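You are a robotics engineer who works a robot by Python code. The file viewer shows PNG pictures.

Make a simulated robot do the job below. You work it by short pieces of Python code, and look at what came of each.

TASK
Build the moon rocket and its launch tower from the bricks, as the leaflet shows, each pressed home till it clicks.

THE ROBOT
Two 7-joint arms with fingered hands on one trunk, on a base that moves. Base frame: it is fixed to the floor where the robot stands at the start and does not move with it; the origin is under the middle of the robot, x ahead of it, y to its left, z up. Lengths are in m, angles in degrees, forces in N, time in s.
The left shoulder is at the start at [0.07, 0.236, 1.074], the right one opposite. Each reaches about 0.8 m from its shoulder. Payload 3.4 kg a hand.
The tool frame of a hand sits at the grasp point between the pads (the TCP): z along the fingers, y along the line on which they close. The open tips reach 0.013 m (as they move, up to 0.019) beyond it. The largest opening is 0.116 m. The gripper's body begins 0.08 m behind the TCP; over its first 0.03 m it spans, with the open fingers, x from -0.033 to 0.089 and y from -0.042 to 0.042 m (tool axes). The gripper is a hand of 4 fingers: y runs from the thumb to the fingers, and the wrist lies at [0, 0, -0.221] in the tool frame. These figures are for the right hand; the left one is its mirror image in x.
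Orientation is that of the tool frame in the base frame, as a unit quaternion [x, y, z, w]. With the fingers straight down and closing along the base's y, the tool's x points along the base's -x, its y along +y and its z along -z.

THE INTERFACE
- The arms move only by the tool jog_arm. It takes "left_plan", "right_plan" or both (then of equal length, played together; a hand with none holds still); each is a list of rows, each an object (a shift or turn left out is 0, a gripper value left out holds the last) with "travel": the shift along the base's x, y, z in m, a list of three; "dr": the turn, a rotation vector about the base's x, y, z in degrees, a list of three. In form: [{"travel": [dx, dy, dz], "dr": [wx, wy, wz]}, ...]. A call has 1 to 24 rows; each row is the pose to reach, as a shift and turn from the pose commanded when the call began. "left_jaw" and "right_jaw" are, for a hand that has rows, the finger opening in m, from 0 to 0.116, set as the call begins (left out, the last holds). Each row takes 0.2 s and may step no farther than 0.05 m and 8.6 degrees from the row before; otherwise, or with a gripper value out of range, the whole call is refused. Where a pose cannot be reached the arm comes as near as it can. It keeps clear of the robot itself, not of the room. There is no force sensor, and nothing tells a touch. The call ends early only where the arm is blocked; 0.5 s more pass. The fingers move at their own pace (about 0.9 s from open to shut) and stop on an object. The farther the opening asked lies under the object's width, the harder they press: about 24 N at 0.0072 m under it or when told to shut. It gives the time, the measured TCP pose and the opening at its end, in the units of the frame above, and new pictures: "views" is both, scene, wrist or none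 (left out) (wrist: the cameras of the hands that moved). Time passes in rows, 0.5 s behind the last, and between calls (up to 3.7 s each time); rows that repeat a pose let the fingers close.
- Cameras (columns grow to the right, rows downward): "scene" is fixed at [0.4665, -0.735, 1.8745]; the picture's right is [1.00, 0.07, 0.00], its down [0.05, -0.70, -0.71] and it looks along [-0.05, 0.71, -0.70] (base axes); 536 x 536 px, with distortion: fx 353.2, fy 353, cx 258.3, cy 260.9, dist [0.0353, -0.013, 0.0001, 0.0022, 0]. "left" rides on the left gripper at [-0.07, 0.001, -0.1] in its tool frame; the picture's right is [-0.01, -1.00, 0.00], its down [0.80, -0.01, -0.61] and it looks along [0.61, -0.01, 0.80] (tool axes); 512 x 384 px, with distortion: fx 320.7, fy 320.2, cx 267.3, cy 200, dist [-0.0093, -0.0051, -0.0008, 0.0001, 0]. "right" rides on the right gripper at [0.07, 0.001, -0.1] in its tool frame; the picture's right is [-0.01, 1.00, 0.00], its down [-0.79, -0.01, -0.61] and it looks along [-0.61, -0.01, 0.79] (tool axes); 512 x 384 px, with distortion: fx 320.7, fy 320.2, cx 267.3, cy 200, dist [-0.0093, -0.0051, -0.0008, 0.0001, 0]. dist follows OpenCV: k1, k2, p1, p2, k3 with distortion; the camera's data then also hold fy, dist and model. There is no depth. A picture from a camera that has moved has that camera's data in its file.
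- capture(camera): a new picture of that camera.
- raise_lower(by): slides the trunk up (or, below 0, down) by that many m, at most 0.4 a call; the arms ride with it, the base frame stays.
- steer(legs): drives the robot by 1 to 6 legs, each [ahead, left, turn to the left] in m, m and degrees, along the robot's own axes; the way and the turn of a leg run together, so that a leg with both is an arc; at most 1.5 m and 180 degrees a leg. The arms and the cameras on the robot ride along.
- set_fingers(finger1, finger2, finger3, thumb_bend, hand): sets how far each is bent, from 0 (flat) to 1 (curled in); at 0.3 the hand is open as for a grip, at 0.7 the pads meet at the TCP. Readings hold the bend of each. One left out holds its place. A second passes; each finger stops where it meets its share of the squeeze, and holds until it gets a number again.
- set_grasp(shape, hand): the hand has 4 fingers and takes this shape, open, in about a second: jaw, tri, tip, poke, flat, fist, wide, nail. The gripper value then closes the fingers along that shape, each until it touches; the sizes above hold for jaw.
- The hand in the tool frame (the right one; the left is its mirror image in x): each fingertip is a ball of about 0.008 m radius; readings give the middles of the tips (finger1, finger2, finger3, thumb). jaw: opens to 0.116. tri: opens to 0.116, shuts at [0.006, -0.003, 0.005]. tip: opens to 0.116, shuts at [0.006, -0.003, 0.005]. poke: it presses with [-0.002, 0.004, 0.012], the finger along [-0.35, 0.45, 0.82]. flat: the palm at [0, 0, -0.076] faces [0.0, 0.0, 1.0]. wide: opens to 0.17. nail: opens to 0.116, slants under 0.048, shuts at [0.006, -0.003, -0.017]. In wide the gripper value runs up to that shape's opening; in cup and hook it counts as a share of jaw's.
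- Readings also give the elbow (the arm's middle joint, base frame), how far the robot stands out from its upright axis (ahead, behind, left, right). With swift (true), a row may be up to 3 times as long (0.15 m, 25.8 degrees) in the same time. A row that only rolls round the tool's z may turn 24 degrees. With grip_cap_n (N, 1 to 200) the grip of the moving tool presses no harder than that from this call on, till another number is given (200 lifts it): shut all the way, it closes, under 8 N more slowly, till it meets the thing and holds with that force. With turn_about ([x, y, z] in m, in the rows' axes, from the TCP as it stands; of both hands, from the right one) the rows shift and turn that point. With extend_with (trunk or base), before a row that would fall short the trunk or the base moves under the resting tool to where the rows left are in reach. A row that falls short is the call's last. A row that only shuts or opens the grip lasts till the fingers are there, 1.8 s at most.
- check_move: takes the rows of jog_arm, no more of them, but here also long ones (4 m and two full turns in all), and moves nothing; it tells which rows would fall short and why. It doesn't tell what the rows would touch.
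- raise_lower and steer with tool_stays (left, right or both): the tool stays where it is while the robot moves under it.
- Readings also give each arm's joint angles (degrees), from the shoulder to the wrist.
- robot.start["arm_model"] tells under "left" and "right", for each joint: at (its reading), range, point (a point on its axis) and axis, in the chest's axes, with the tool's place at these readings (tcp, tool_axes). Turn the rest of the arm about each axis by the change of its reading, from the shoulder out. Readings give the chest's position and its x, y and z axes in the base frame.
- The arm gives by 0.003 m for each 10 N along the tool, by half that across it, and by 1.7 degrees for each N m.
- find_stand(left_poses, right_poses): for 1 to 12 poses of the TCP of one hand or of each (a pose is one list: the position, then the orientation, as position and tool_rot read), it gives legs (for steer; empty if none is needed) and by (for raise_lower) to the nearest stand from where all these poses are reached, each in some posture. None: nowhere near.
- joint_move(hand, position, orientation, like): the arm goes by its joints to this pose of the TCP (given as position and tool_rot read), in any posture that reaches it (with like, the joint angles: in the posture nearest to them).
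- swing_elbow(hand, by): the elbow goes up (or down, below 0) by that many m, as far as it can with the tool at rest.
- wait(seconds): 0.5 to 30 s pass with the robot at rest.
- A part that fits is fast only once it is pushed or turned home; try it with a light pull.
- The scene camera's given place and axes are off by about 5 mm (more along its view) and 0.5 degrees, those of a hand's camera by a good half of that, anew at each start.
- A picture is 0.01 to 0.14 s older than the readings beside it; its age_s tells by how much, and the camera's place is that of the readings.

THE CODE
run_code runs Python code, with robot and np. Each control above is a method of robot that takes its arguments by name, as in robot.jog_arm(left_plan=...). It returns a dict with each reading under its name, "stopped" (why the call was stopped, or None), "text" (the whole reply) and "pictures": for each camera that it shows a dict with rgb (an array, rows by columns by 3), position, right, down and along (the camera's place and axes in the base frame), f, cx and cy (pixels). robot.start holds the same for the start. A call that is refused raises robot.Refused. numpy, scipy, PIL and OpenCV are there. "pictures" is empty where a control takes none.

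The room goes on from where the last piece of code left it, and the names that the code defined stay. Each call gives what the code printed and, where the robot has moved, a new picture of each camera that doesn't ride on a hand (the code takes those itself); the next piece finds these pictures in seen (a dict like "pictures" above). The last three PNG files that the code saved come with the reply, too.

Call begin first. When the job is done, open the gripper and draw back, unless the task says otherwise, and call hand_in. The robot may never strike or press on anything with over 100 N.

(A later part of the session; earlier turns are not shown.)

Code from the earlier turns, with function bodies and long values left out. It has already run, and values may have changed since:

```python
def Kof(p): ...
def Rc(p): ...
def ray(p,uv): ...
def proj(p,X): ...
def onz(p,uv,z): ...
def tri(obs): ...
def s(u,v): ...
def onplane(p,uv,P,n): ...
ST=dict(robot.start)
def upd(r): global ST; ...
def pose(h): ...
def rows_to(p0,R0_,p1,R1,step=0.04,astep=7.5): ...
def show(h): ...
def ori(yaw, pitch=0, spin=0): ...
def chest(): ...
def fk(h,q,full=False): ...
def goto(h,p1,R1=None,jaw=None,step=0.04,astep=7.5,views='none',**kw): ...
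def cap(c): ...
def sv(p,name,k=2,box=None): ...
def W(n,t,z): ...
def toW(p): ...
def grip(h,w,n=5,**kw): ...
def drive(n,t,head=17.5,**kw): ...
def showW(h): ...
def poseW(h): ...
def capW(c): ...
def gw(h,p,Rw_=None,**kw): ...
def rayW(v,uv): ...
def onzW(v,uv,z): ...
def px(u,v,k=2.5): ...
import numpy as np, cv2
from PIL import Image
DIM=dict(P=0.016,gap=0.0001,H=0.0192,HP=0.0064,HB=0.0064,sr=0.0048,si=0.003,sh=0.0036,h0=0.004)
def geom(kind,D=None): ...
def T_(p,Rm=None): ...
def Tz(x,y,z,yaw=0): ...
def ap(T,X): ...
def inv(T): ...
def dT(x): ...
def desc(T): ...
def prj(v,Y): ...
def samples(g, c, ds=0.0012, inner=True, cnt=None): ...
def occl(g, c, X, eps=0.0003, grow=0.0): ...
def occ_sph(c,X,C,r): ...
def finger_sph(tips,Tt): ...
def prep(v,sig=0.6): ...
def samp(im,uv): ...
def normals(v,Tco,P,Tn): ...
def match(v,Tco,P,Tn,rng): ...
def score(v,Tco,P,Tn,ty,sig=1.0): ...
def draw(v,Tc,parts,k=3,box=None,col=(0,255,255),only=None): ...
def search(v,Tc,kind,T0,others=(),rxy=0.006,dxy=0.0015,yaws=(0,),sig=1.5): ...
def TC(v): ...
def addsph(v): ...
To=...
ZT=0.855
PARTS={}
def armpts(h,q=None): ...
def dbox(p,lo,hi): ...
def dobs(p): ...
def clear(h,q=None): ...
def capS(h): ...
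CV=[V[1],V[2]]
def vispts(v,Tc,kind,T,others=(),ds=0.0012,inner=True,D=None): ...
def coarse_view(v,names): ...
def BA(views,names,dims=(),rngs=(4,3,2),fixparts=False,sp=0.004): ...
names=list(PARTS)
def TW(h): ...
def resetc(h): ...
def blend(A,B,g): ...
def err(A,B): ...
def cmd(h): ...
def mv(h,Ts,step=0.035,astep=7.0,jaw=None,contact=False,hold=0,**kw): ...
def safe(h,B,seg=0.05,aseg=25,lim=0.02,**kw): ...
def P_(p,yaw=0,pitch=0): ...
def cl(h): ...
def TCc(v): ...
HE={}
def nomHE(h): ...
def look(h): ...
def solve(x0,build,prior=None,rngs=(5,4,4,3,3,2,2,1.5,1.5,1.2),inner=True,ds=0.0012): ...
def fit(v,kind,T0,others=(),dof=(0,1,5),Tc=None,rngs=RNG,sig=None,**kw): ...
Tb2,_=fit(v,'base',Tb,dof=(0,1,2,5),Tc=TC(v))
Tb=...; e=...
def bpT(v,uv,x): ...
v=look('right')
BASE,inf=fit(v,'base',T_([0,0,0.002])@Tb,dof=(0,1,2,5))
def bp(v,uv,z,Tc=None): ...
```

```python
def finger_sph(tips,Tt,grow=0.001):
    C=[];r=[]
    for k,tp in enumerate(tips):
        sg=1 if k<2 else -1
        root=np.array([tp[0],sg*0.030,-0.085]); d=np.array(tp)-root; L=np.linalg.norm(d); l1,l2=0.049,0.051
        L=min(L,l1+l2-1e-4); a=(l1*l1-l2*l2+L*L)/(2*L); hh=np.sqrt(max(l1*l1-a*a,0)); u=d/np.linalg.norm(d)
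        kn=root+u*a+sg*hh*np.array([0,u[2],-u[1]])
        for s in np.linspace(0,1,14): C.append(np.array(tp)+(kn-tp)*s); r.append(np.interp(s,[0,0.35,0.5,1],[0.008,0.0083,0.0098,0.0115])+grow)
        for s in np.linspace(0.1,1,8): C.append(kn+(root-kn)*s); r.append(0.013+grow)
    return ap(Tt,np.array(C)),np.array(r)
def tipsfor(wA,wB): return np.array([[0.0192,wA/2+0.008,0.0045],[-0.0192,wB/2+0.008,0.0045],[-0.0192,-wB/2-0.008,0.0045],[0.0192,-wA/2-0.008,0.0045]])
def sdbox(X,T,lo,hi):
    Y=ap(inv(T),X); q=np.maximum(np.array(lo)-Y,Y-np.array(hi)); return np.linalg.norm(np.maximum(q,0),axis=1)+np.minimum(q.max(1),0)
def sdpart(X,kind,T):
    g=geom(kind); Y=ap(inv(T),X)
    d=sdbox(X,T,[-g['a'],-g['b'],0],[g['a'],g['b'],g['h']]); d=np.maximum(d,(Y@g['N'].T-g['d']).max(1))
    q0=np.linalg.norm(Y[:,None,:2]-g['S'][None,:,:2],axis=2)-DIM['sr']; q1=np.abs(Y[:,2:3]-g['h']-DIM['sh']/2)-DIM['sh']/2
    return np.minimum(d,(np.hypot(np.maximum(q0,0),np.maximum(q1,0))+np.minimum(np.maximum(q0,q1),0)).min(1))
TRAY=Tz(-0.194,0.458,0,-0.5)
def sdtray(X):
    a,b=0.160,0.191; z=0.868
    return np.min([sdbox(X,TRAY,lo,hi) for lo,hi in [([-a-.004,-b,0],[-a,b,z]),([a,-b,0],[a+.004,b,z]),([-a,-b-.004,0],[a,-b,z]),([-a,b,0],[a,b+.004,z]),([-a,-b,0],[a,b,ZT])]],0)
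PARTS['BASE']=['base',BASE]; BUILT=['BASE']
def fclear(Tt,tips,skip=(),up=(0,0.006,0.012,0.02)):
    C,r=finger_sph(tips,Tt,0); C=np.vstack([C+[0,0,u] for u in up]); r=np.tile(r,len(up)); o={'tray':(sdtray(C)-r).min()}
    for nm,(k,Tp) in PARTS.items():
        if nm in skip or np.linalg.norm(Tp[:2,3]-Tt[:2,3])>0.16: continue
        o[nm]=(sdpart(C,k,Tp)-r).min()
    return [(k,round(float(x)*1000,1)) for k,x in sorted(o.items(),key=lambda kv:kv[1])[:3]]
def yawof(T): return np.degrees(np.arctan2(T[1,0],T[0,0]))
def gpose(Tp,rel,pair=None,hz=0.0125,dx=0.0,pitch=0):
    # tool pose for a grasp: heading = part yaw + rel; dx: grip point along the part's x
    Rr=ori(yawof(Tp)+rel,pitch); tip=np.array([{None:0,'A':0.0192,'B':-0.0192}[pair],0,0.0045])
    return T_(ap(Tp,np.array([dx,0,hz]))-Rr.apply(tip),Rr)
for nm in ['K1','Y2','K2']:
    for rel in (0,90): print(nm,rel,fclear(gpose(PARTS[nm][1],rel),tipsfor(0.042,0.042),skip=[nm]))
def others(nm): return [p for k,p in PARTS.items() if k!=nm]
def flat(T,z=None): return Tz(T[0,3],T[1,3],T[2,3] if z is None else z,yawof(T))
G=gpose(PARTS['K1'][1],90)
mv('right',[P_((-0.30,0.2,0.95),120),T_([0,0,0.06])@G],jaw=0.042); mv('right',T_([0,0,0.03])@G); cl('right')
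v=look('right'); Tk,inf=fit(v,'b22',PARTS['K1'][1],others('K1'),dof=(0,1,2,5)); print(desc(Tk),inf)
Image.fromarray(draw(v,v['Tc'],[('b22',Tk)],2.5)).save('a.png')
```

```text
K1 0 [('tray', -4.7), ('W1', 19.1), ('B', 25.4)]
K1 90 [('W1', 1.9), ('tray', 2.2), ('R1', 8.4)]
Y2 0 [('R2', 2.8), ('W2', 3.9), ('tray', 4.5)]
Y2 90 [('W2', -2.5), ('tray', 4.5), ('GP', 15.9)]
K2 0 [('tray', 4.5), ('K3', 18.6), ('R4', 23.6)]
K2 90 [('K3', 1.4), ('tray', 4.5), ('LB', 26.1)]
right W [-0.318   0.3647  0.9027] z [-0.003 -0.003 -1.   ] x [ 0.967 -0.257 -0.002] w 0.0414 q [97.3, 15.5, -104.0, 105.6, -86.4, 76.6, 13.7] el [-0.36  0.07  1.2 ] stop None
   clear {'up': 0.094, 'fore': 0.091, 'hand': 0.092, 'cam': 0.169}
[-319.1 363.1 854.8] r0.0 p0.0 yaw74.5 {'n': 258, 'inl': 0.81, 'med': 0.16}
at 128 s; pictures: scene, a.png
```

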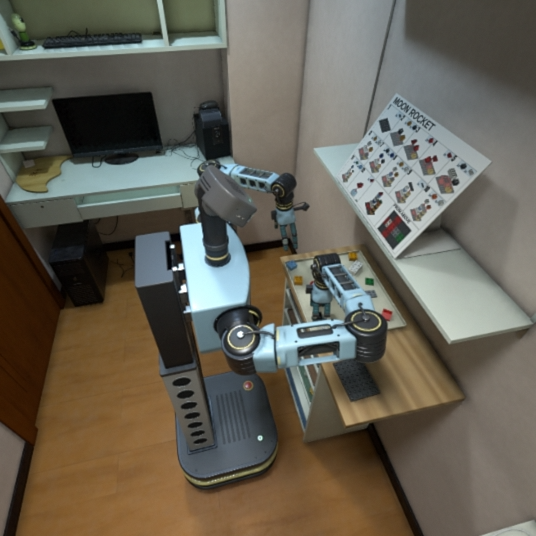

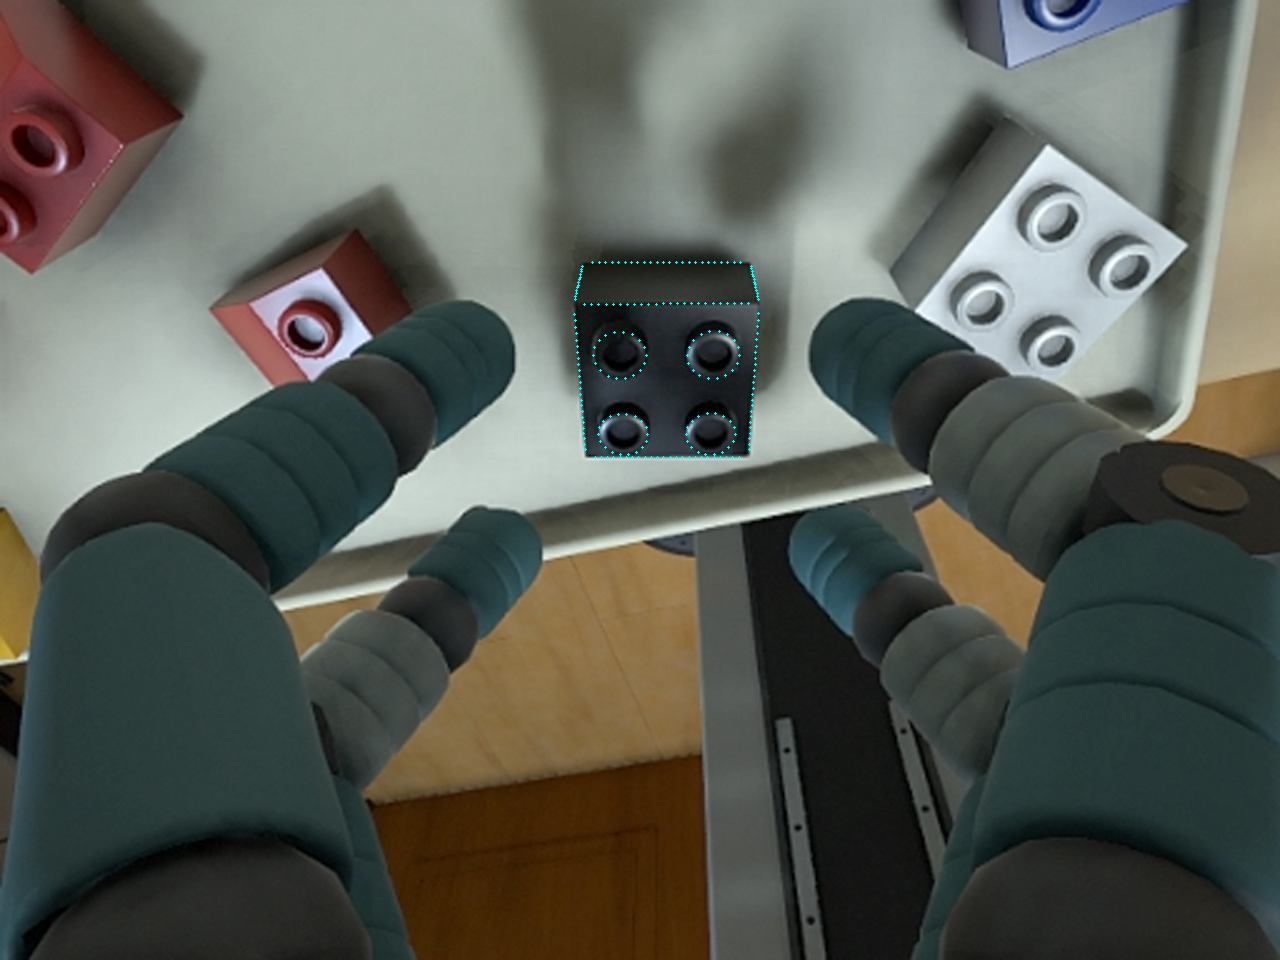

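```python
PARTS['K1'][1]=Tk; G=gpose(Tk,90,hz=0.013)
mv('right',G,step=0.008,jaw=0.040)
v=look('right'); Tk,inf=fit(v,'b22',Tk,others('K1'),dof=(0,1,2,5)); print(desc(Tk),inf,'in tool',desc(inv(cmd('right'))@Tk))
G=gpose(Tk,90,hz=0.013); print(err(cmd('right'),G).round(1))
if np.abs(err(cmd('right'),G)[:3]).max()>0.8: mv('right',G)
mv('right',cmd('right'),jaw=0.02,hold=4,contact=True); print(ST['right_grip_width'],ST['right_fingertips'])
v=look('right'); Tk,inf=fit(v,'b22',Tk,others('K1'),dof=range(6)); print(desc(Tk),inf,'in tool',desc(inv(cmd('right'))@Tk))
INH=inv(cmd('right'))@Tk
mv('right',T_([0,0,0.04])@cmd('right'),step=0.008); print(ST['right_grip_width'],ST['right_fingertips'])
v=look('right'); Tk,inf=fit(v,'b22',cmd('right')@INH,(),dof=range(6)); INH=inv(cmd('right'))@Tk; print(desc(Tk),inf,'in tool',desc(INH))
Image.fromarray(draw(v,v['Tc'],[('b22',Tk)],4,(140,60,400,300))).save('a.png')
```

```text
[-319.1 362.8 854.8] r0.0 p0.0 yaw74.6 {'n': 254, 'inl': 0.83, 'med': 0.22} in tool [0.2 0.4 17.5] r-180.0 p-0.0 yaw-90.1
[ 0.1 -0.5  0.  -0.   0.   0.1]
0.0197 [[0.0193, 0.0171, 0.0044], [-0.0187, 0.0177, 0.0054], [-0.019, -0.0183, 0.0044], [0.0192, -0.0181, 0.005]]
[-320.0 362.2 856.3] r6.9 p3.7 yaw75.3 {'n': 209, 'inl': 0.21, 'med': 0.66} in tool [-0.5 1.2 16.0] r-173.1 p-3.7 yaw-90.7
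0.0199 [[0.0193, 0.0171, 0.0044], [-0.0187, 0.0177, 0.0054], [-0.019, -0.0183, 0.0044], [0.0192, -0.0181, 0.005]]
[-315.5 362.7 898.3] r-1.1 p-0.9 yaw75.5 {'n': 213, 'inl': 0.18, 'med': 0.48} in tool [3.8 -0.5 13.7] r179.0 p0.8 yaw-90.9
at 132 s; pictures: scene, a.png
```

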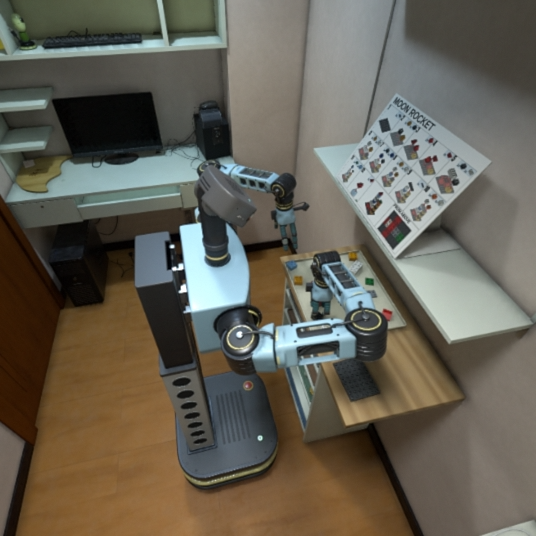

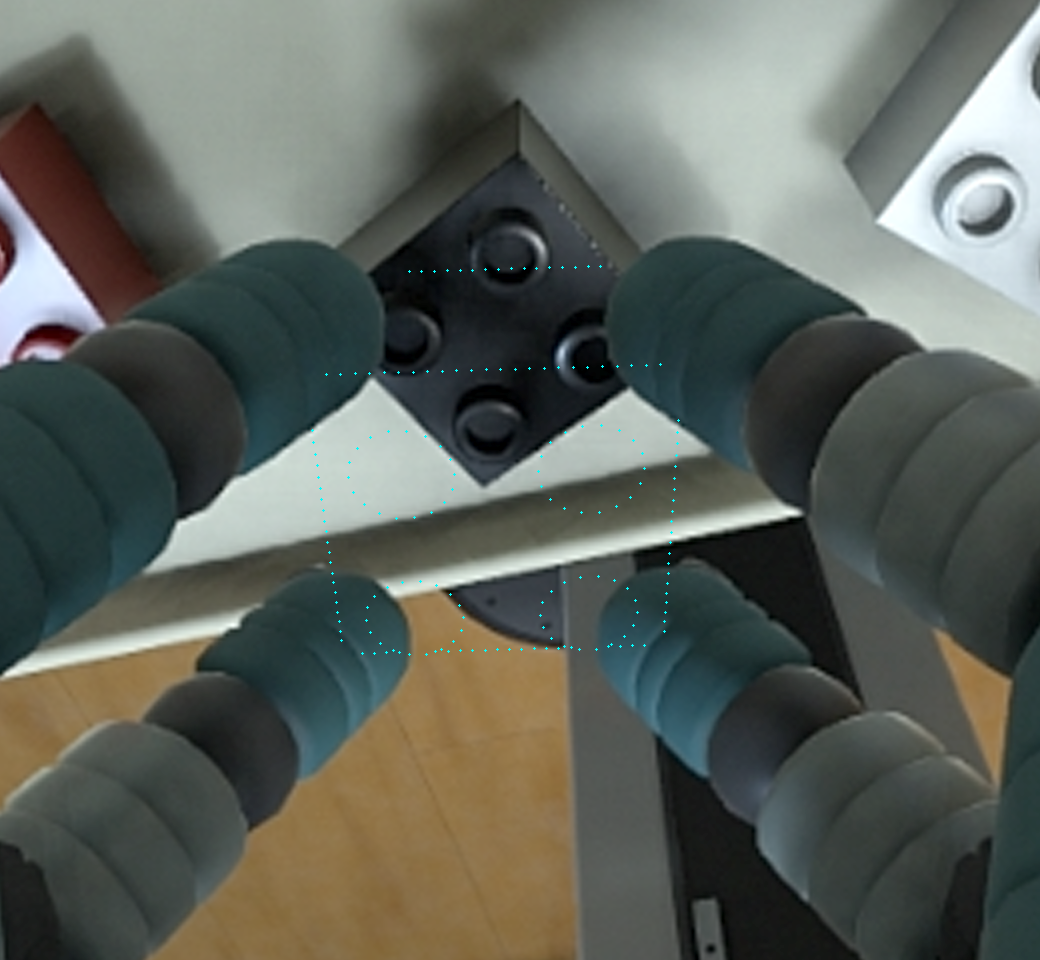

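```python
mv('right',cmd('right'),jaw=0.04,hold=2)
v=look('right')
def refind(v,nm,rxy=0.004,dy=(-6,-3,0,3,6),dof=(0,1,2,5),T0=None):
    k,Tp=PARTS[nm]; Tp=Tp if T0 is None else T0
    sc,Tb=search(v,v['Tc'],k,Tp,others(nm),rxy=rxy,dxy=0.001 if rxy<0.005 else 0.002,yaws=dy)
    Tb,inf=fit(v,k,Tb,others(nm),dof=dof,sig=[0.05 if d!=2 else 0.0005 for d in dof]); return Tb,inf
Tk,inf=refind(v,'K1',dy=np.arange(30,60,4)); print(desc(Tk),inf); PARTS['K1'][1]=Tk
for rel in (45,135,-45):
    for w in (0.028,0.024): print(rel,w,yawof(Tk)+rel,fclear(gpose(Tk,rel),tipsfor(w,w)))
Image.fromarray(draw(v,v['Tc'],[('b22',Tk)],2.5)).save('a.png')
```

```text
[-319.6 363.7 854.3] r0.0 p0.0 yaw113.2 {'n': 295, 'inl': 0.81, 'med': 0.17}
45 0.028 158.2298840523432 [('tray', 0.9), ('W1', 3.6), ('K1', 5.4)]
45 0.024 158.2298840523432 [('tray', 1.6), ('K1', 4.0), ('W1', 5.1)]
135 0.028 248.2298840523432 [('tray', -1.7), ('K1', 5.4), ('W1', 12.9)]
135 0.024 248.2298840523432 [('tray', -0.1), ('K1', 4.0), ('W1', 12.7)]
-45 0.028 68.22988405234322 [('tray', -1.7), ('K1', 5.4), ('W1', 12.9)]
-45 0.024 68.22988405234322 [('tray', -0.1), ('K1', 4.0), ('W1', 12.7)]
at 133 s; pictures: scene, a.png
```

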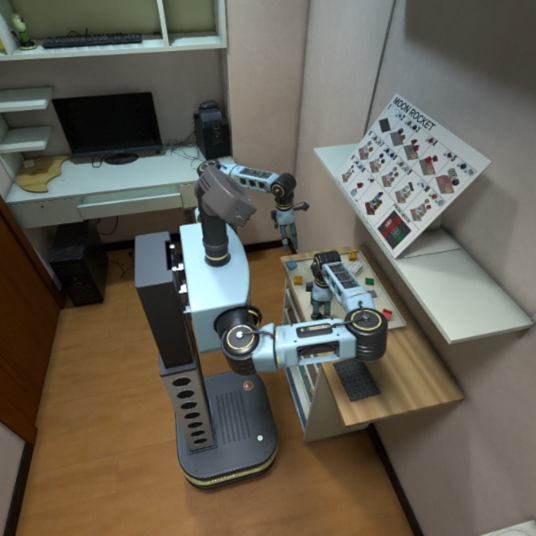

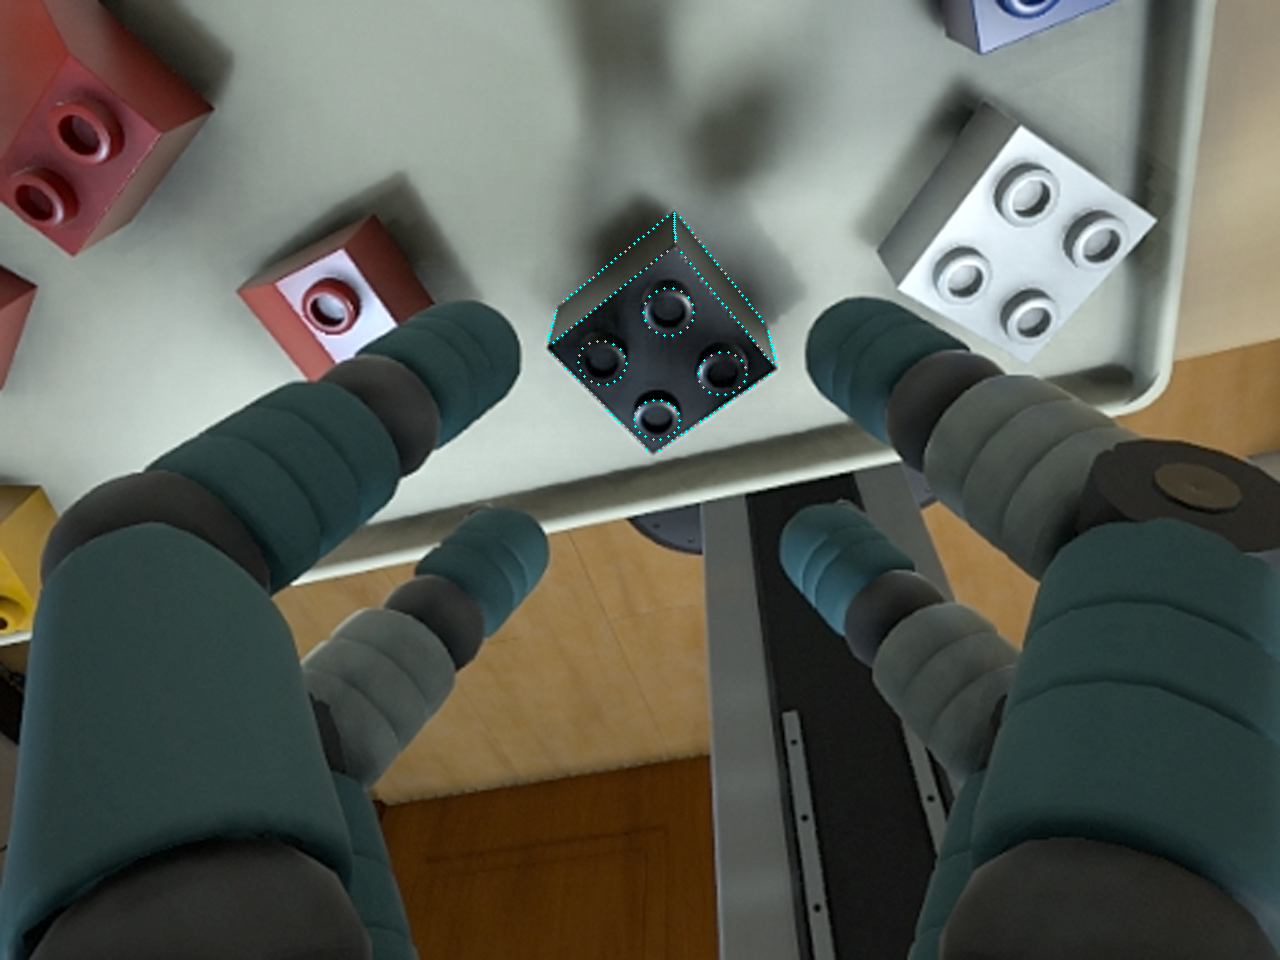

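```python
G=gpose(Tk,45,hz=0.013)
mv('right',T_([0,0,0.02])@G,jaw=0.024,hold=2); mv('right',G,step=0.008)
v=look('right'); Tk,inf=fit(v,'b22',Tk,others('K1'),dof=(0,1,2,5)); print(desc(Tk),inf,'in tool',desc(inv(cmd('right'))@Tk))
G=gpose(Tk,45,hz=0.013); print(err(cmd('right'),G).round(1))
if np.abs(err(cmd('right'),G)[:3]).max()>0.8: mv('right',G)
mv('right',cmd('right'),jaw=0.0,hold=4,contact=True); print(ST['right_grip_width'],ST['right_fingertips'])
v=look('right'); Tk,inf=fit(v,'b22',Tk,others('K1'),dof=range(6)); print(desc(Tk),inf,'in tool',desc(inv(cmd('right'))@Tk))
INH=inv(cmd('right'))@Tk
mv('right',T_([0,0,0.04])@cmd('right'),step=0.008); print(ST['right_grip_width'],ST['right_fingertips'])
v=look('right'); Tk,inf=fit(v,'b22',cmd('right')@INH,(),dof=range(6)); INH=inv(cmd('right'))@Tk; print(desc(Tk),inf,'in tool',desc(INH))
Image.fromarray(draw(v,v['Tc'],[('b22',Tk)],4,(140,60,400,300))).save('a.png')
```

```text
[-318.4 363.7 854.1] r0.0 p0.0 yaw113.2 {'n': 273, 'inl': 0.81, 'med': 0.24} in tool [0.9 -0.5 17.8] r180.0 p0.0 yaw-134.9
[ 1.   0.1 -0.3  0.  -0.  -0.1]
0.0 [[0.0187, 0.0078, 0.0049], [-0.0194, 0.003, 0.0023], [-0.0186, -0.0078, 0.0038], [0.0227, -0.0016, 0.0025]]
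[-326.2 367.1 849.6] r7.9 p-7.2 yaw106.9 {'n': 97, 'inl': 0.43, 'med': 0.49} in tool [-8.4 -0.3 22.2] r-172.1 p7.2 yaw-128.8
0.0 [[0.0187, 0.0078, 0.0049], [-0.0194, 0.003, 0.0023], [-0.0186, -0.0078, 0.0038], [0.0214, 0.0004, 0.0023]]
[-317.9 364.2 895.4] r-2.3 p-1.2 yaw103.3 {'n': 115, 'inl': 0.88, 'med': 0.24} in tool [0.3 -0.7 16.3] r177.7 p1.2 yaw-125.1
at 140 s; pictures: scene, a.png
```

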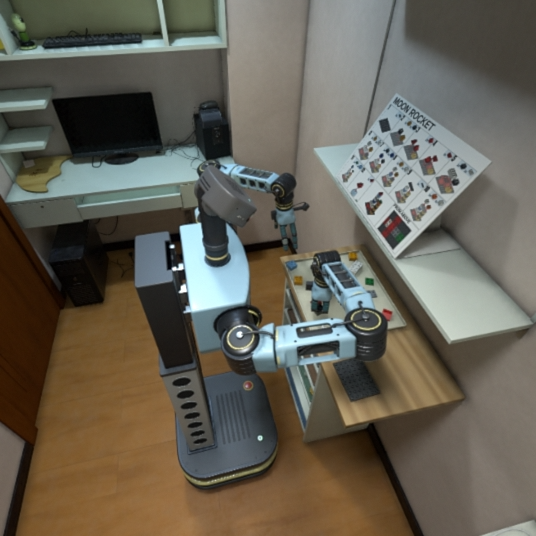

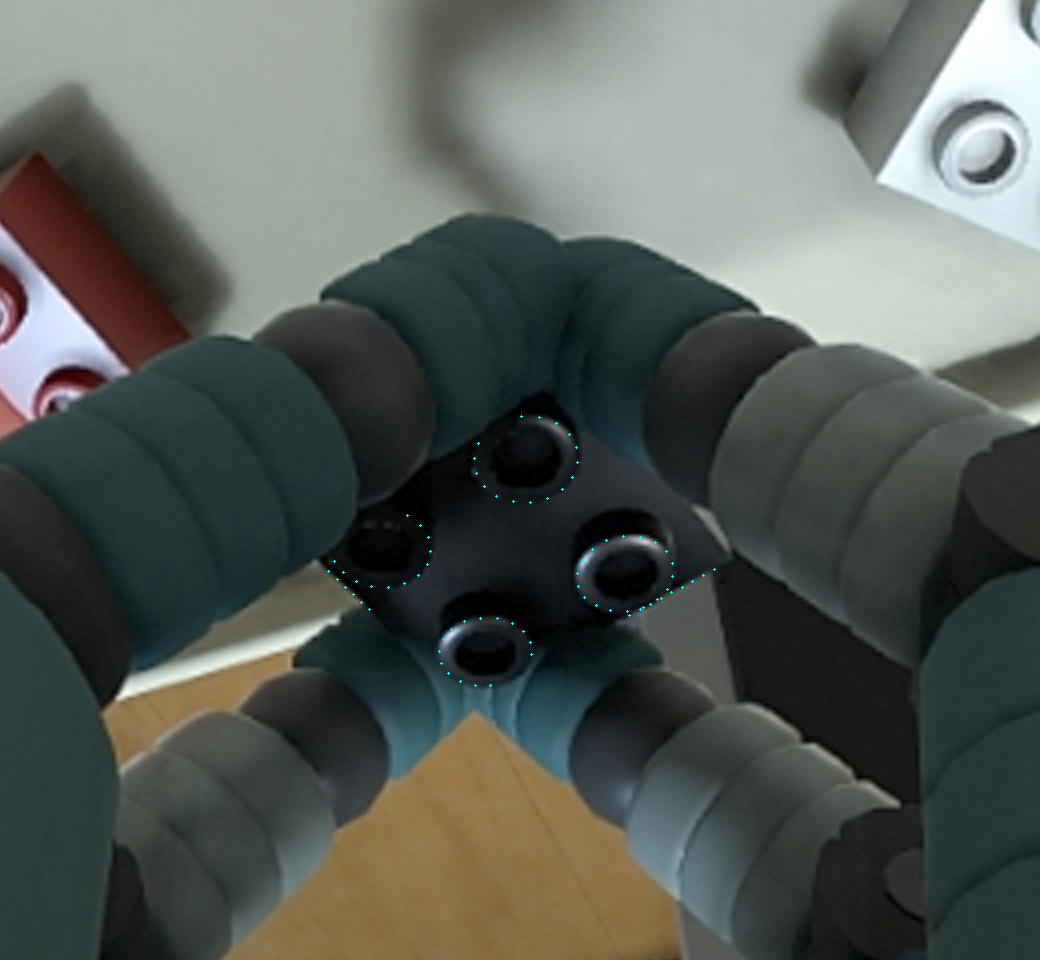

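```python
Tdes=Tz(-0.275,0.365,ZT+0.0005,103.3)
B=T_(Tdes[:3,3]-(cmd('right')@INH)[:3,3])@cmd('right')
mv('right',T_([0,0,0.03])@B); mv('right',B,step=0.006)
mv('right',cmd('right'),jaw=0.03,hold=3,contact=True)
v=look('right'); Tk,inf=refind(v,'K1',rxy=0.003,dy=np.arange(-12,13,4),T0=Tz(-0.275,0.365,ZT,103.3)); print(desc(Tk),inf); PARTS['K1'][1]=Tk
G=gpose(Tk,45,hz=0.013); mv('right',G)
ims=[]
for N in (2,4,8,12):
    mv('right',cmd('right'),jaw=0.0,hold=2,contact=True,grip_cap_n=N); 
    v=look('right'); T2,inf=fit(v,'b22',Tk,(),dof=range(6)); print(N,ST['right_grip_width'],ST['right_fingertips'],desc(inv(cmd('right'))@T2),inf); ims.append(draw(v,v['Tc'],[('b22',T2)],3,(160,90,380,270)))
Image.fromarray(np.vstack([np.hstack(ims[:2]),np.hstack(ims[2:])])).save('a.png')
```

```text
[-274.8 364.3 854.9] r0.0 p0.0 yaw119.5 {'n': 286, 'inl': 0.85, 'med': 0.17}
2 0.0 [[0.0181, 0.0066, 0.0049], [-0.0192, 0.0107, 0.0046], [-0.019, -0.0094, 0.0042], [0.0187, -0.0079, 0.0053]] [2.5 -0.4 13.7] r177.6 p1.7 yaw-138.5 {'n': 166, 'inl': 0.45, 'med': 0.44}
4 0.0 [[0.0181, 0.0066, 0.0049], [-0.0195, 0.01, 0.0039], [-0.0189, -0.0089, 0.0047], [0.0191, -0.0072, 0.0035]] [-1.6 0.3 17.6] r179.9 p-0.2 yaw-138.7 {'n': 135, 'inl': 0.74, 'med': 0.23}
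8 0.0 [[0.0194, 0.0047, 0.0045], [-0.0198, 0.0087, 0.0036], [-0.0194, -0.0076, 0.0041], [0.0196, -0.0058, 0.0037]] [3.3 -0.3 12.0] r178.1 p2.2 yaw-136.2 {'n': 164, 'inl': 0.45, 'med': 0.43}
12 0.0 [[0.019, 0.0041, 0.004], [-0.0198, 0.0087, 0.0036], [-0.0194, -0.0069, 0.0038], [0.0201, -0.0064, 0.0046]] [-2.0 0.3 16.9] r-178.7 p-0.2 yaw-138.8 {'n': 132, 'inl': 0.78, 'med': 0.2}
at 150 s; pictures: scene, a.png
```

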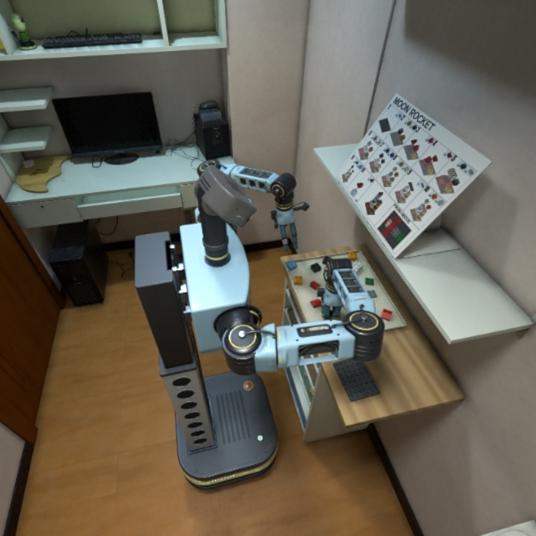

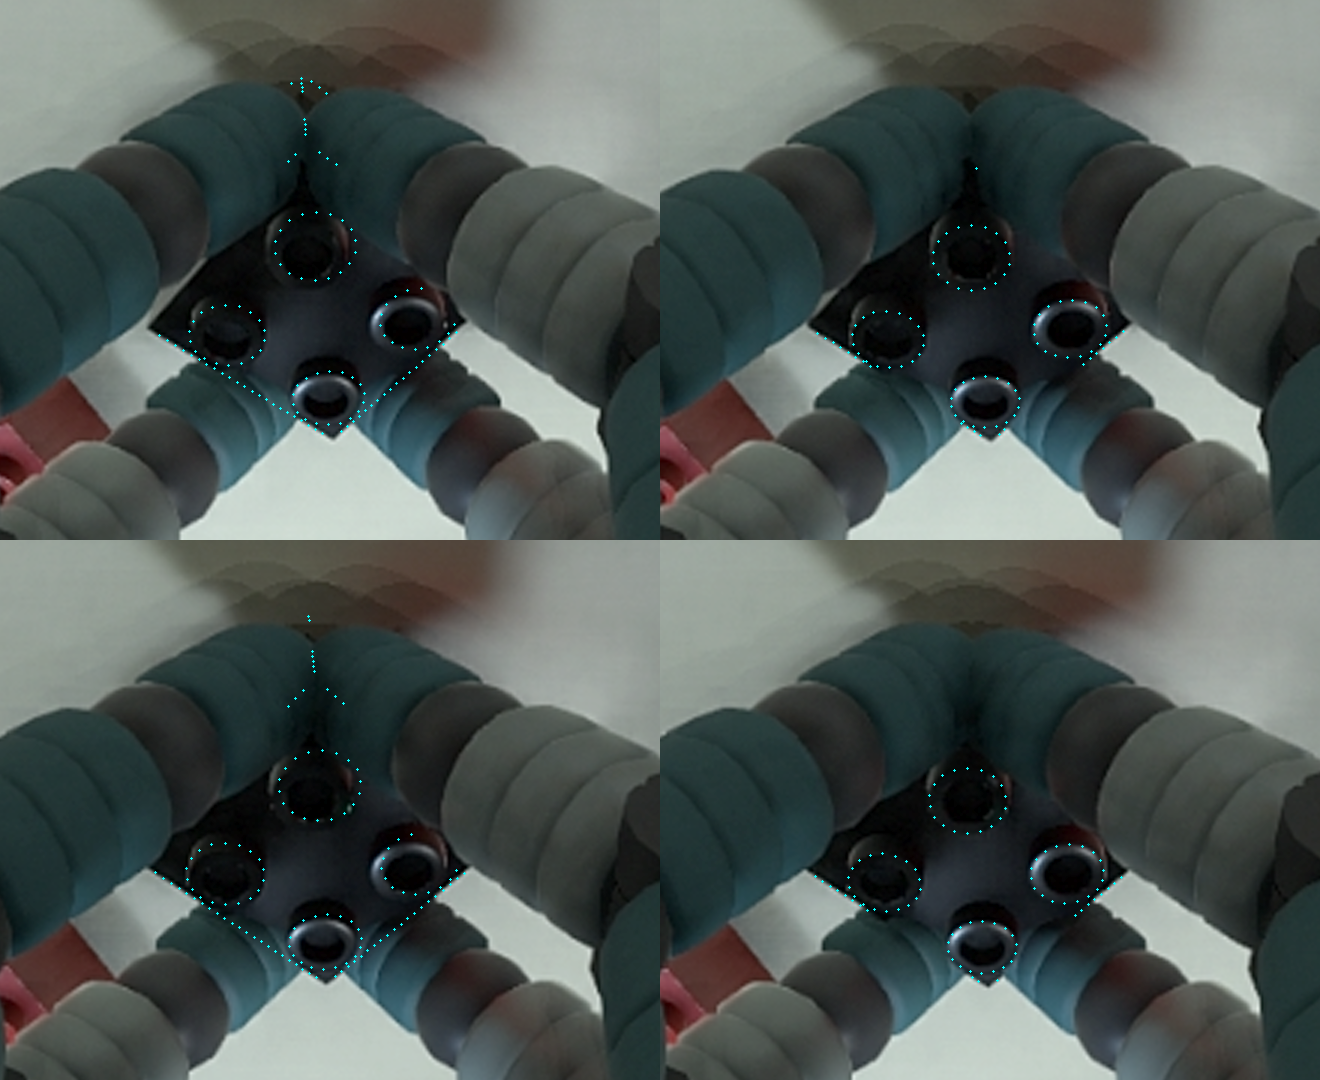

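```python
mv('right',cmd('right'),jaw=0.03,hold=3,contact=True); mv('right',T_([0,0,0.03])@cmd('right'),jaw=0.046)
v=look('right'); Tk,inf=refind(v,'K1',rxy=0.003,dy=np.arange(-6,7,3)); print(desc(Tk),inf); PARTS['K1'][1]=Tk
for rel in (0,90):
    for pr in 'AB': print(rel,pr,fclear(gpose(Tk,rel,pr),tipsfor(0.046,0.046)))
G=gpose(Tk,0,'B',hz=0.013); mv('right',T_([0,0,0.03])@G); mv('right',G,step=0.008)
v=look('right'); Tk,inf=refind(v,'K1',rxy=0.002,dy=(0,)); print(desc(inv(cmd('right'))@Tk),inf)
ims=[]
for N in (2,6,12,24):
    mv('right',cmd('right'),jaw=0.0 if N<20 else 0.0,hold=2,contact=True,grip_cap_n=N); 
    v=look('right'); T2,inf=fit(v,'b22',Tk,(),dof=range(6)); print(N,ST['right_grip_width'],ST['right_fingertips'],desc(inv(cmd('right'))@T2),inf); ims.append(draw(v,v['Tc'],[('b22',T2)],3,(160,110,380,290)))
Image.fromarray(np.vstack([np.hstack(ims[:2]),np.hstack(ims[2:])])).save('a.png')
```

```text
[-275.6 364.7 855.0] r0.0 p0.0 yaw114.8 {'n': 295, 'inl': 0.79, 'med': 0.19}
0 A [('tray', 4.5), ('K1', 7.3), ('R3', 8.8)]
0 B [('W2', -0.7), ('tray', 4.5), ('W1', 6.1)]
90 A [('tray', 4.5), ('W1', 4.7), ('R1', 5.7)]
90 B [('W2', 2.1), ('tray', 4.5), ('R1', 5.7)]
[-18.9 -0.7 17.8] r180.0 p0.0 yaw179.8 {'n': 250, 'inl': 0.87, 'med': 0.19}
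2 0.0026 [[0.0196, 0.0075, 0.0054], [-0.0195, 0.0216, 0.0059], [-0.0183, -0.0181, 0.0044], [0.019, -0.005, 0.0045]] [-18.4 -1.3 18.8] r174.5 p-0.1 yaw-175.9 {'n': 198, 'inl': 0.63, 'med': 0.31}
6 0.0008 [[0.019, 0.0063, 0.0051], [-0.0195, 0.0207, 0.0046], [-0.0182, -0.0169, 0.0052], [0.0189, -0.0037, 0.0053]] [-18.1 -1.6 17.1] r173.4 p-0.1 yaw-174.8 {'n': 192, 'inl': 0.59, 'med': 0.35}
12 0.0017 [[0.0191, 0.0083, 0.0055], [-0.0197, 0.0191, 0.0054], [-0.0182, -0.0169, 0.0052], [0.019, 0.0015, 0.002]] [-18.3 0.2 16.9] r177.7 p-0.1 yaw-178.5 {'n': 186, 'inl': 0.72, 'med': 0.29}
24 0.0018 [[0.0191, 0.0083, 0.0055], [-0.0191, 0.0176, 0.0054], [-0.0192, -0.0158, 0.0048], [0.0186, 0.0033, 0.0008]] [-16.6 -2.1 14.9] r173.4 p-0.5 yaw-174.4 {'n': 179, 'inl': 0.58, 'med': 0.37}
at 164 s; pictures: scene, a.png
```

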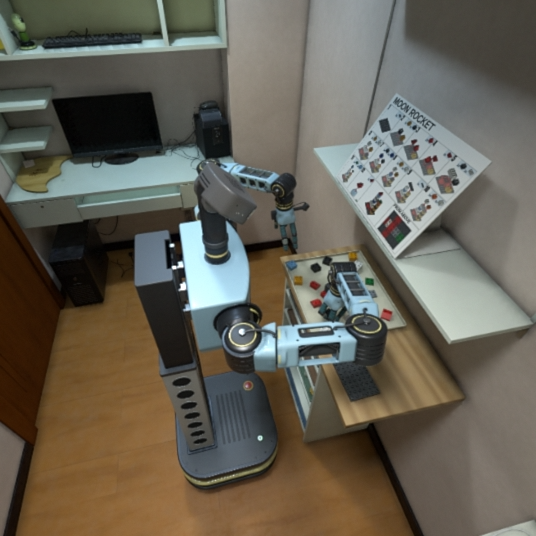

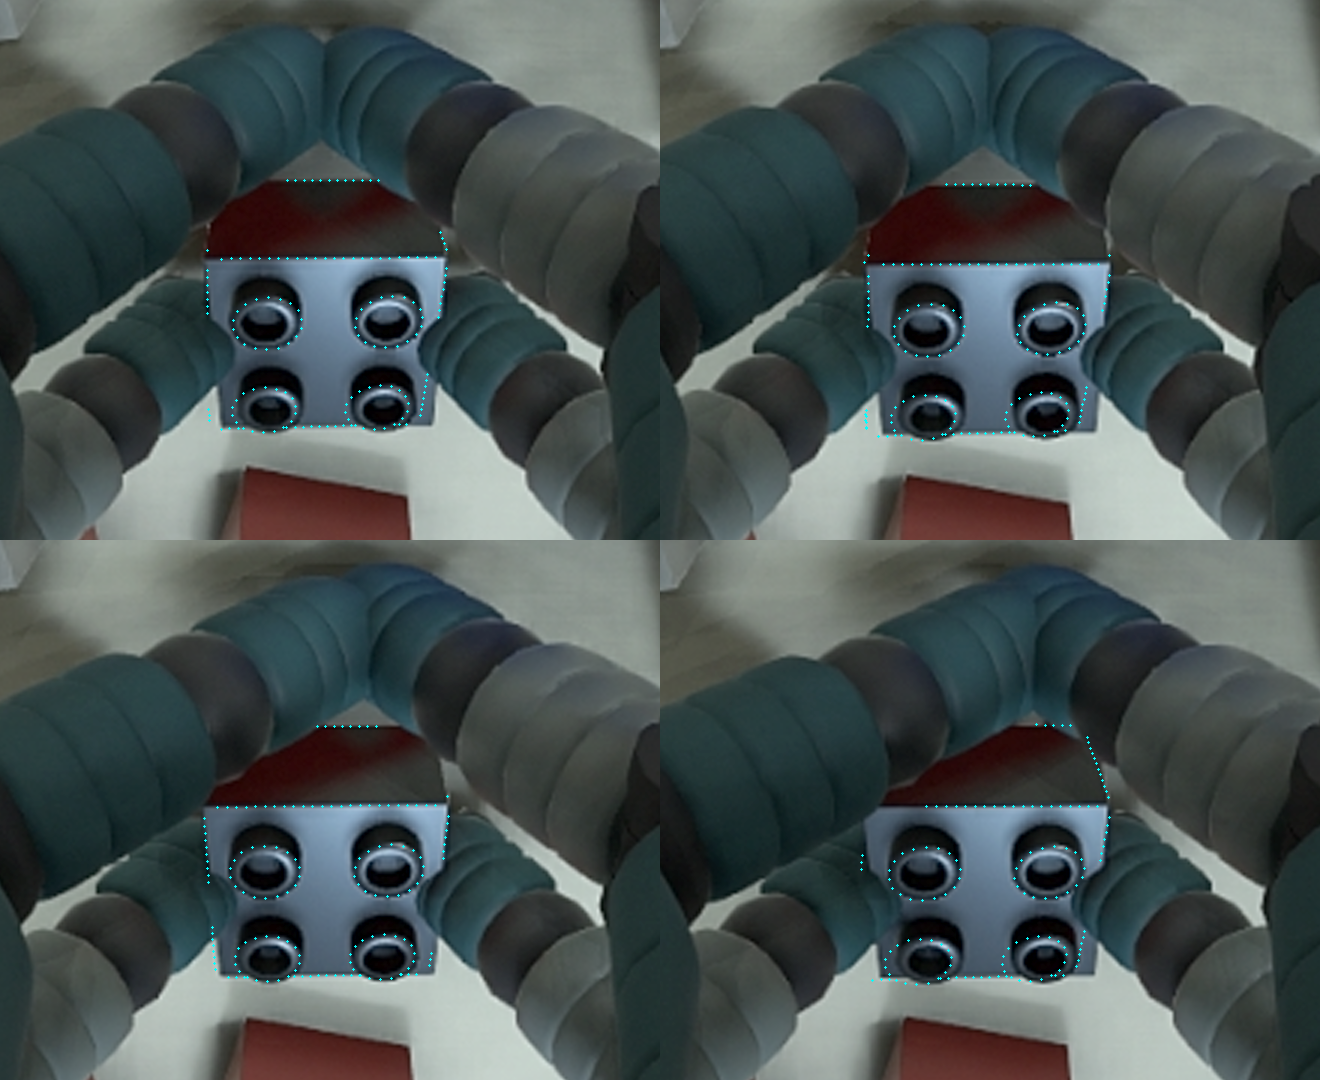

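```python
def qual(v,Tc,kind,T,oth):
    P,Tn,ty,ok,c=vispts(v,Tc,kind,T,oth,0.0012,True)
    if ok.sum()<10: return -1
    return score(v,inv(Tc)@T,P[ok],Tn[ok],ty[ok],0.6)
rs_=np.random.RandomState(0)
def mfit(v,kind,T0,oth=(),dof=range(6),sd=(0.001,0.001,0.001,0.03,0.03,0.03),n=10,Tc=None,sig=None,ctr=0.012):
    Tc=v['Tc'] if Tc is None else Tc; dof=list(dof); out=[]; C=T_([0,0,ctr]); Ci=inv(C)
    def Tx(x):
        y=np.zeros(6); y[dof]=x; return T0@C@dT(y)@Ci
    sd=np.array(sd)[dof]; sg=sd*1.0 if sig is None else np.array(sig); pr=lambda x:x/sg*0.5
    bd=lambda x:[(v,Tc,kind,Tx(x),oth)]
    for i in range(n):
        x0=rs_.randn(len(dof))*sd*(i>0)
        try: x,inf=solve(x0,bd,pr,(3,2.5,2,2,1.5,1.2) if i%2 else (2,2,1.5,1.2))
        except Exception as e: continue
        out.append((qual(v,Tc,kind,Tx(x),oth),x))
    q,x=max(out,key=lambda o:o[0]); x,inf=solve(x,bd,pr,(1.5,1.2,1.0)); inf['q']=round(float(q),2); inf['sd']=(inf['sd']*1000).round(1).tolist(); return Tx(x),inf
mv('right',cmd('right'),jaw=0.042,hold=3,contact=True,grip_cap_n=200)
v=look('right'); Tk,inf=mfit(v,'b22',Tk,(),dof=(0,1,2,5)); print(desc(Tk),desc(inv(cmd('right'))@Tk),inf); PARTS['K1'][1]=Tk
mv('right',gpose(Tk,0,'B',hz=0.013))
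def fing(a=None,b=None):
    kw={}
    if a is not None: kw.update(finger1=a,thumb_bend=a)
    if b is not None: kw.update(finger2=b,finger3=b)
    upd(robot.set_fingers(hand='right',**kw)); print('  tips',(np.array(ST['right_fingertips'])[:,1:]*1000).round(1).tolist(),ST['right_bend'])
ims=[]
for b in (0.61,0.64,0.68):
    fing(0.52,b); v=look('right'); T2,inf=mfit(v,'b22',Tk); print(b,desc(inv(cmd('right'))@T2),inf); ims.append(draw(v,v['Tc'],[('b22',T2)],3,(160,110,380,290)))
INH=inv(cmd('right'))@T2
mv('right',T_([0,0,0.04])@cmd('right'),step=0.008); print(ST['right_fingertips'])
v=look('right'); T2,inf=mfit(v,'b22',cmd('right')@INH); INH=inv(cmd('right'))@T2; print(desc(INH),inf); ims.append(draw(v,v['Tc'],[('b22',T2)],3,(160,110,380,290)))
Image.fromarray(np.vstack([np.hstack(ims[:2]),np.hstack(ims[2:])])).save('a.png')
```

```text
[-275.4 363.4 855.0] r0.0 p0.0 yaw115.1 [-17.9 0.3 17.6] r180.0 p0.0 yaw179.7 {'n': 250, 'inl': 0.86, 'med': 0.19, 'sd': [0.2, 0.1, 0.3, 4.4], 'q': 4.72}
  tips [[33.9, 4.0], [22.0, 3.6], [-21.7, 5.3], [-34.2, 5.2]] [0.52, 0.6, 0.6, 0.52]
0.61 [-18.8 0.2 18.5] r-179.7 p-0.7 yaw-179.9 {'n': 231, 'inl': 0.84, 'med': 0.2, 'sd': [0.3, 0.1, 0.3, 9.5, 5.7, 6.4], 'q': 4.7}
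  tips [[33.9, 4.0], [19.4, 5.1], [-20.4, 6.0], [-34.2, 5.2]] [0.52, 0.62, 0.62, 0.52]
0.64 [-18.9 0.1 19.5] r-179.9 p-0.5 yaw179.8 {'n': 221, 'inl': 0.88, 'med': 0.19, 'sd': [0.3, 0.1, 0.3, 9.7, 5.8, 7.0], 'q': 4.6}
  tips [[33.9, 4.0], [19.1, 6.3], [-18.4, 6.8], [-34.2, 5.2]] [0.52, 0.62, 0.62, 0.52]
0.68 [-18.4 0.1 18.7] r-180.0 p-0.6 yaw179.7 {'n': 223, 'inl': 0.85, 'med': 0.21, 'sd': [0.3, 0.1, 0.3, 9.8, 5.9, 7.2], 'q': 4.4}
[[0.0192, 0.0339, 0.004], [-0.0191, 0.0176, 0.0057], [-0.0189, -0.0184, 0.0068], [0.019, -0.0342, 0.0052]]
[-18.4 -0.2 18.3] r-179.8 p-0.5 yaw179.9 {'n': 225, 'inl': 0.88, 'med': 0.2, 'sd': [0.3, 0.1, 0.3, 9.0, 6.0, 6.5], 'q': 4.88}
at 171 s; pictures: scene, a.png
```

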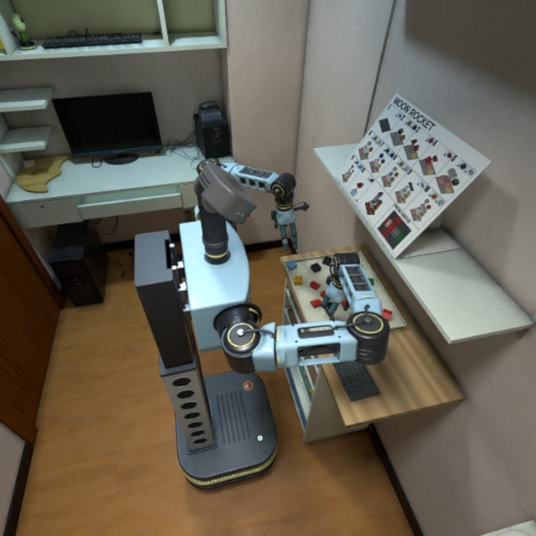

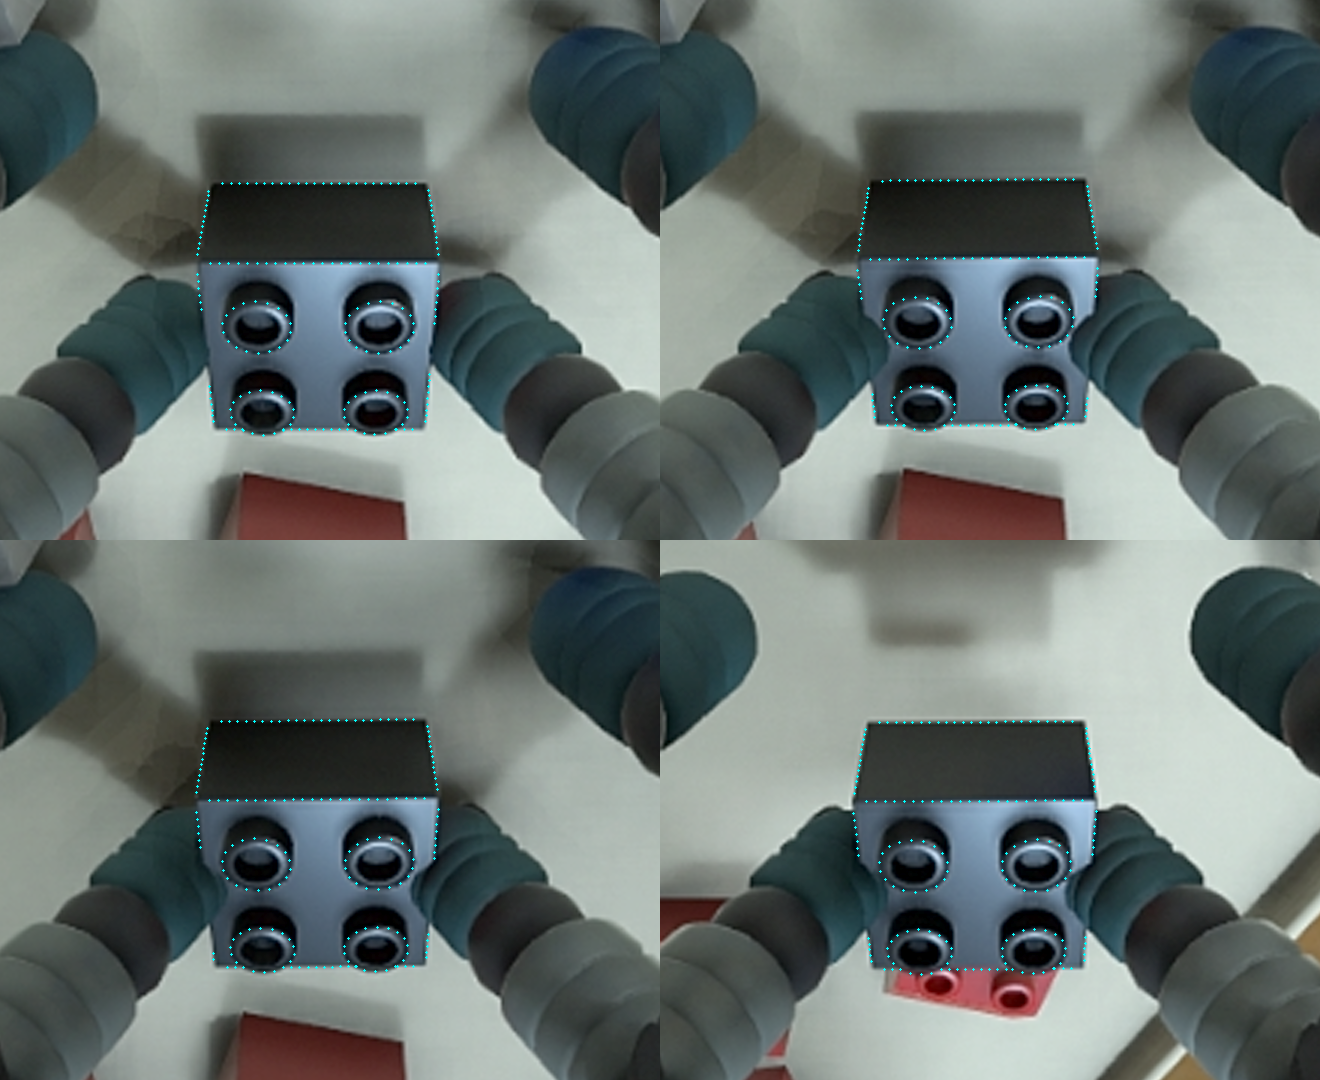

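```python
REL={'BASE':np.eye(4)}
def setbase(Tb):
    for nm in BUILT: PARTS[nm][1]=Tb@REL[nm]
def fitgroup(v,extra=(),dof=range(6),n=3,sd=(0.0015,0.0015,0.001,0.006,0.006,0.02),use=None):
    T0=PARTS['BASE'][1]; dof=list(dof); use=use or BUILT
    def Tx(x):
        y=np.zeros(6); y[dof]=x; return T0@dT(y)
    def bd(x):
        Tb=Tx(x); L=[(PARTS[nm][0],Tb@REL[nm]) for nm in BUILT]
        return [(v,v['Tc'],L[i][0],L[i][1],L[:i]+L[i+1:]+list(extra)) for i,nm in enumerate(BUILT) if nm in use]
    sdv=np.array(sd)[dof]; pr=lambda x:x/sdv*0.5; out=[]
    for i in range(n):
        x0=rs_.randn(len(dof))*sdv*(i>0)*np.array([1,1,.5,.2,.2,.5])[dof]
        x,inf=solve(x0,bd,pr,(4,3,3,2,1.5,1.2) if i else (3,2,2,1.5,1.2),ds=0.0016); out.append((inf['inl'],x,inf))
        if inf['inl']>0.72: break
    _,x,inf=max(out,key=lambda o:o[0]); inf['sd']=(inf['sd']*1000).round(1).tolist(); return Tx(x),inf
def builtlist(): return [tuple(PARTS[n]) for n in BUILT]
def measure(nm,Trel,n=5,pr=True):
    # held part and model in one picture; returns the part's offset from its seat
    global INH,LV_
    v=look('right'); k=PARTS[nm][0]
    Th,i1=mfit(v,k,cmd('right')@INH,builtlist(),n=n,sd=(0.0007,0.0007,0.001,0.02,0.02,0.02),sig=(0.002,0.002,0.002,0.05,0.05,0.05)); INH=inv(cmd('right'))@Th
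    Tb,i2=fitgroup(v,[(k,Th)]); setbase(Tb); PARTS[nm][1]=Th
    E=inv(Tb@Trel)@Th; LV_=v
    if pr: print('  off',desc(E),'| inhand',desc(INH),i1['inl'],'| base',desc(Tb),i2['inl'])
    return E
def overlay(nm,name='a.png',k=3,box=(110,20,430,330)):
    Image.fromarray(draw(LV_,LV_['Tc'],builtlist()+([tuple(PARTS[nm])] if nm not in BUILT else []),k,box)).save(name)
def toolfor(Trel,dz): return PARTS['BASE'][1]@T_([0,0,dz])@Trel@inv(INH)
HB=DIM['HB']; PARTS['K1'][1]=T2
TR=Tz(-0.016,0,HB,0)
B=toolfor(TR,0.016)
mv('right',[T_([0,0,0.02])@cmd('right'),T_([0,0,0.05])@B]); mv('right',B,step=0.012); cl('right')
E=measure('K1',TR); 
mv('right',toolfor(TR,0.007),step=0.005); E=measure('K1',TR); overlay('K1')
```

```text
right W [-0.2814  0.0915  0.8911] z [ 0.005  0.004 -1.   ] x [ 0.036 -0.999 -0.003] w 0.0524 q [100.0, 65.5, -111.9, 118.0, -92.5, 76.3, 49.9] el [-0.49 -0.12  1.18] stop None
   clear {'up': 0.255, 'fore': 0.071, 'hand': 0.071, 'cam': 0.191}
  off [-0.0 0.2 16.8] r0.3 p0.2 yaw-0.0 | inhand [-18.4 -0.2 18.3] r-179.4 p-0.3 yaw179.6 0.82 | base [-281.2 126.9 849.8] r0.0 p-0.3 yaw92.5 0.82
  off [-0.6 -0.8 6.3] r-0.2 p-0.2 yaw-0.2 | inhand [-18.0 -0.3 17.9] r-179.7 p-0.5 yaw179.8 0.78 | base [-281.9 126.9 850.7] r0.1 p0.1 yaw92.5 0.88
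at 176 s; pictures: scene, a.png
```

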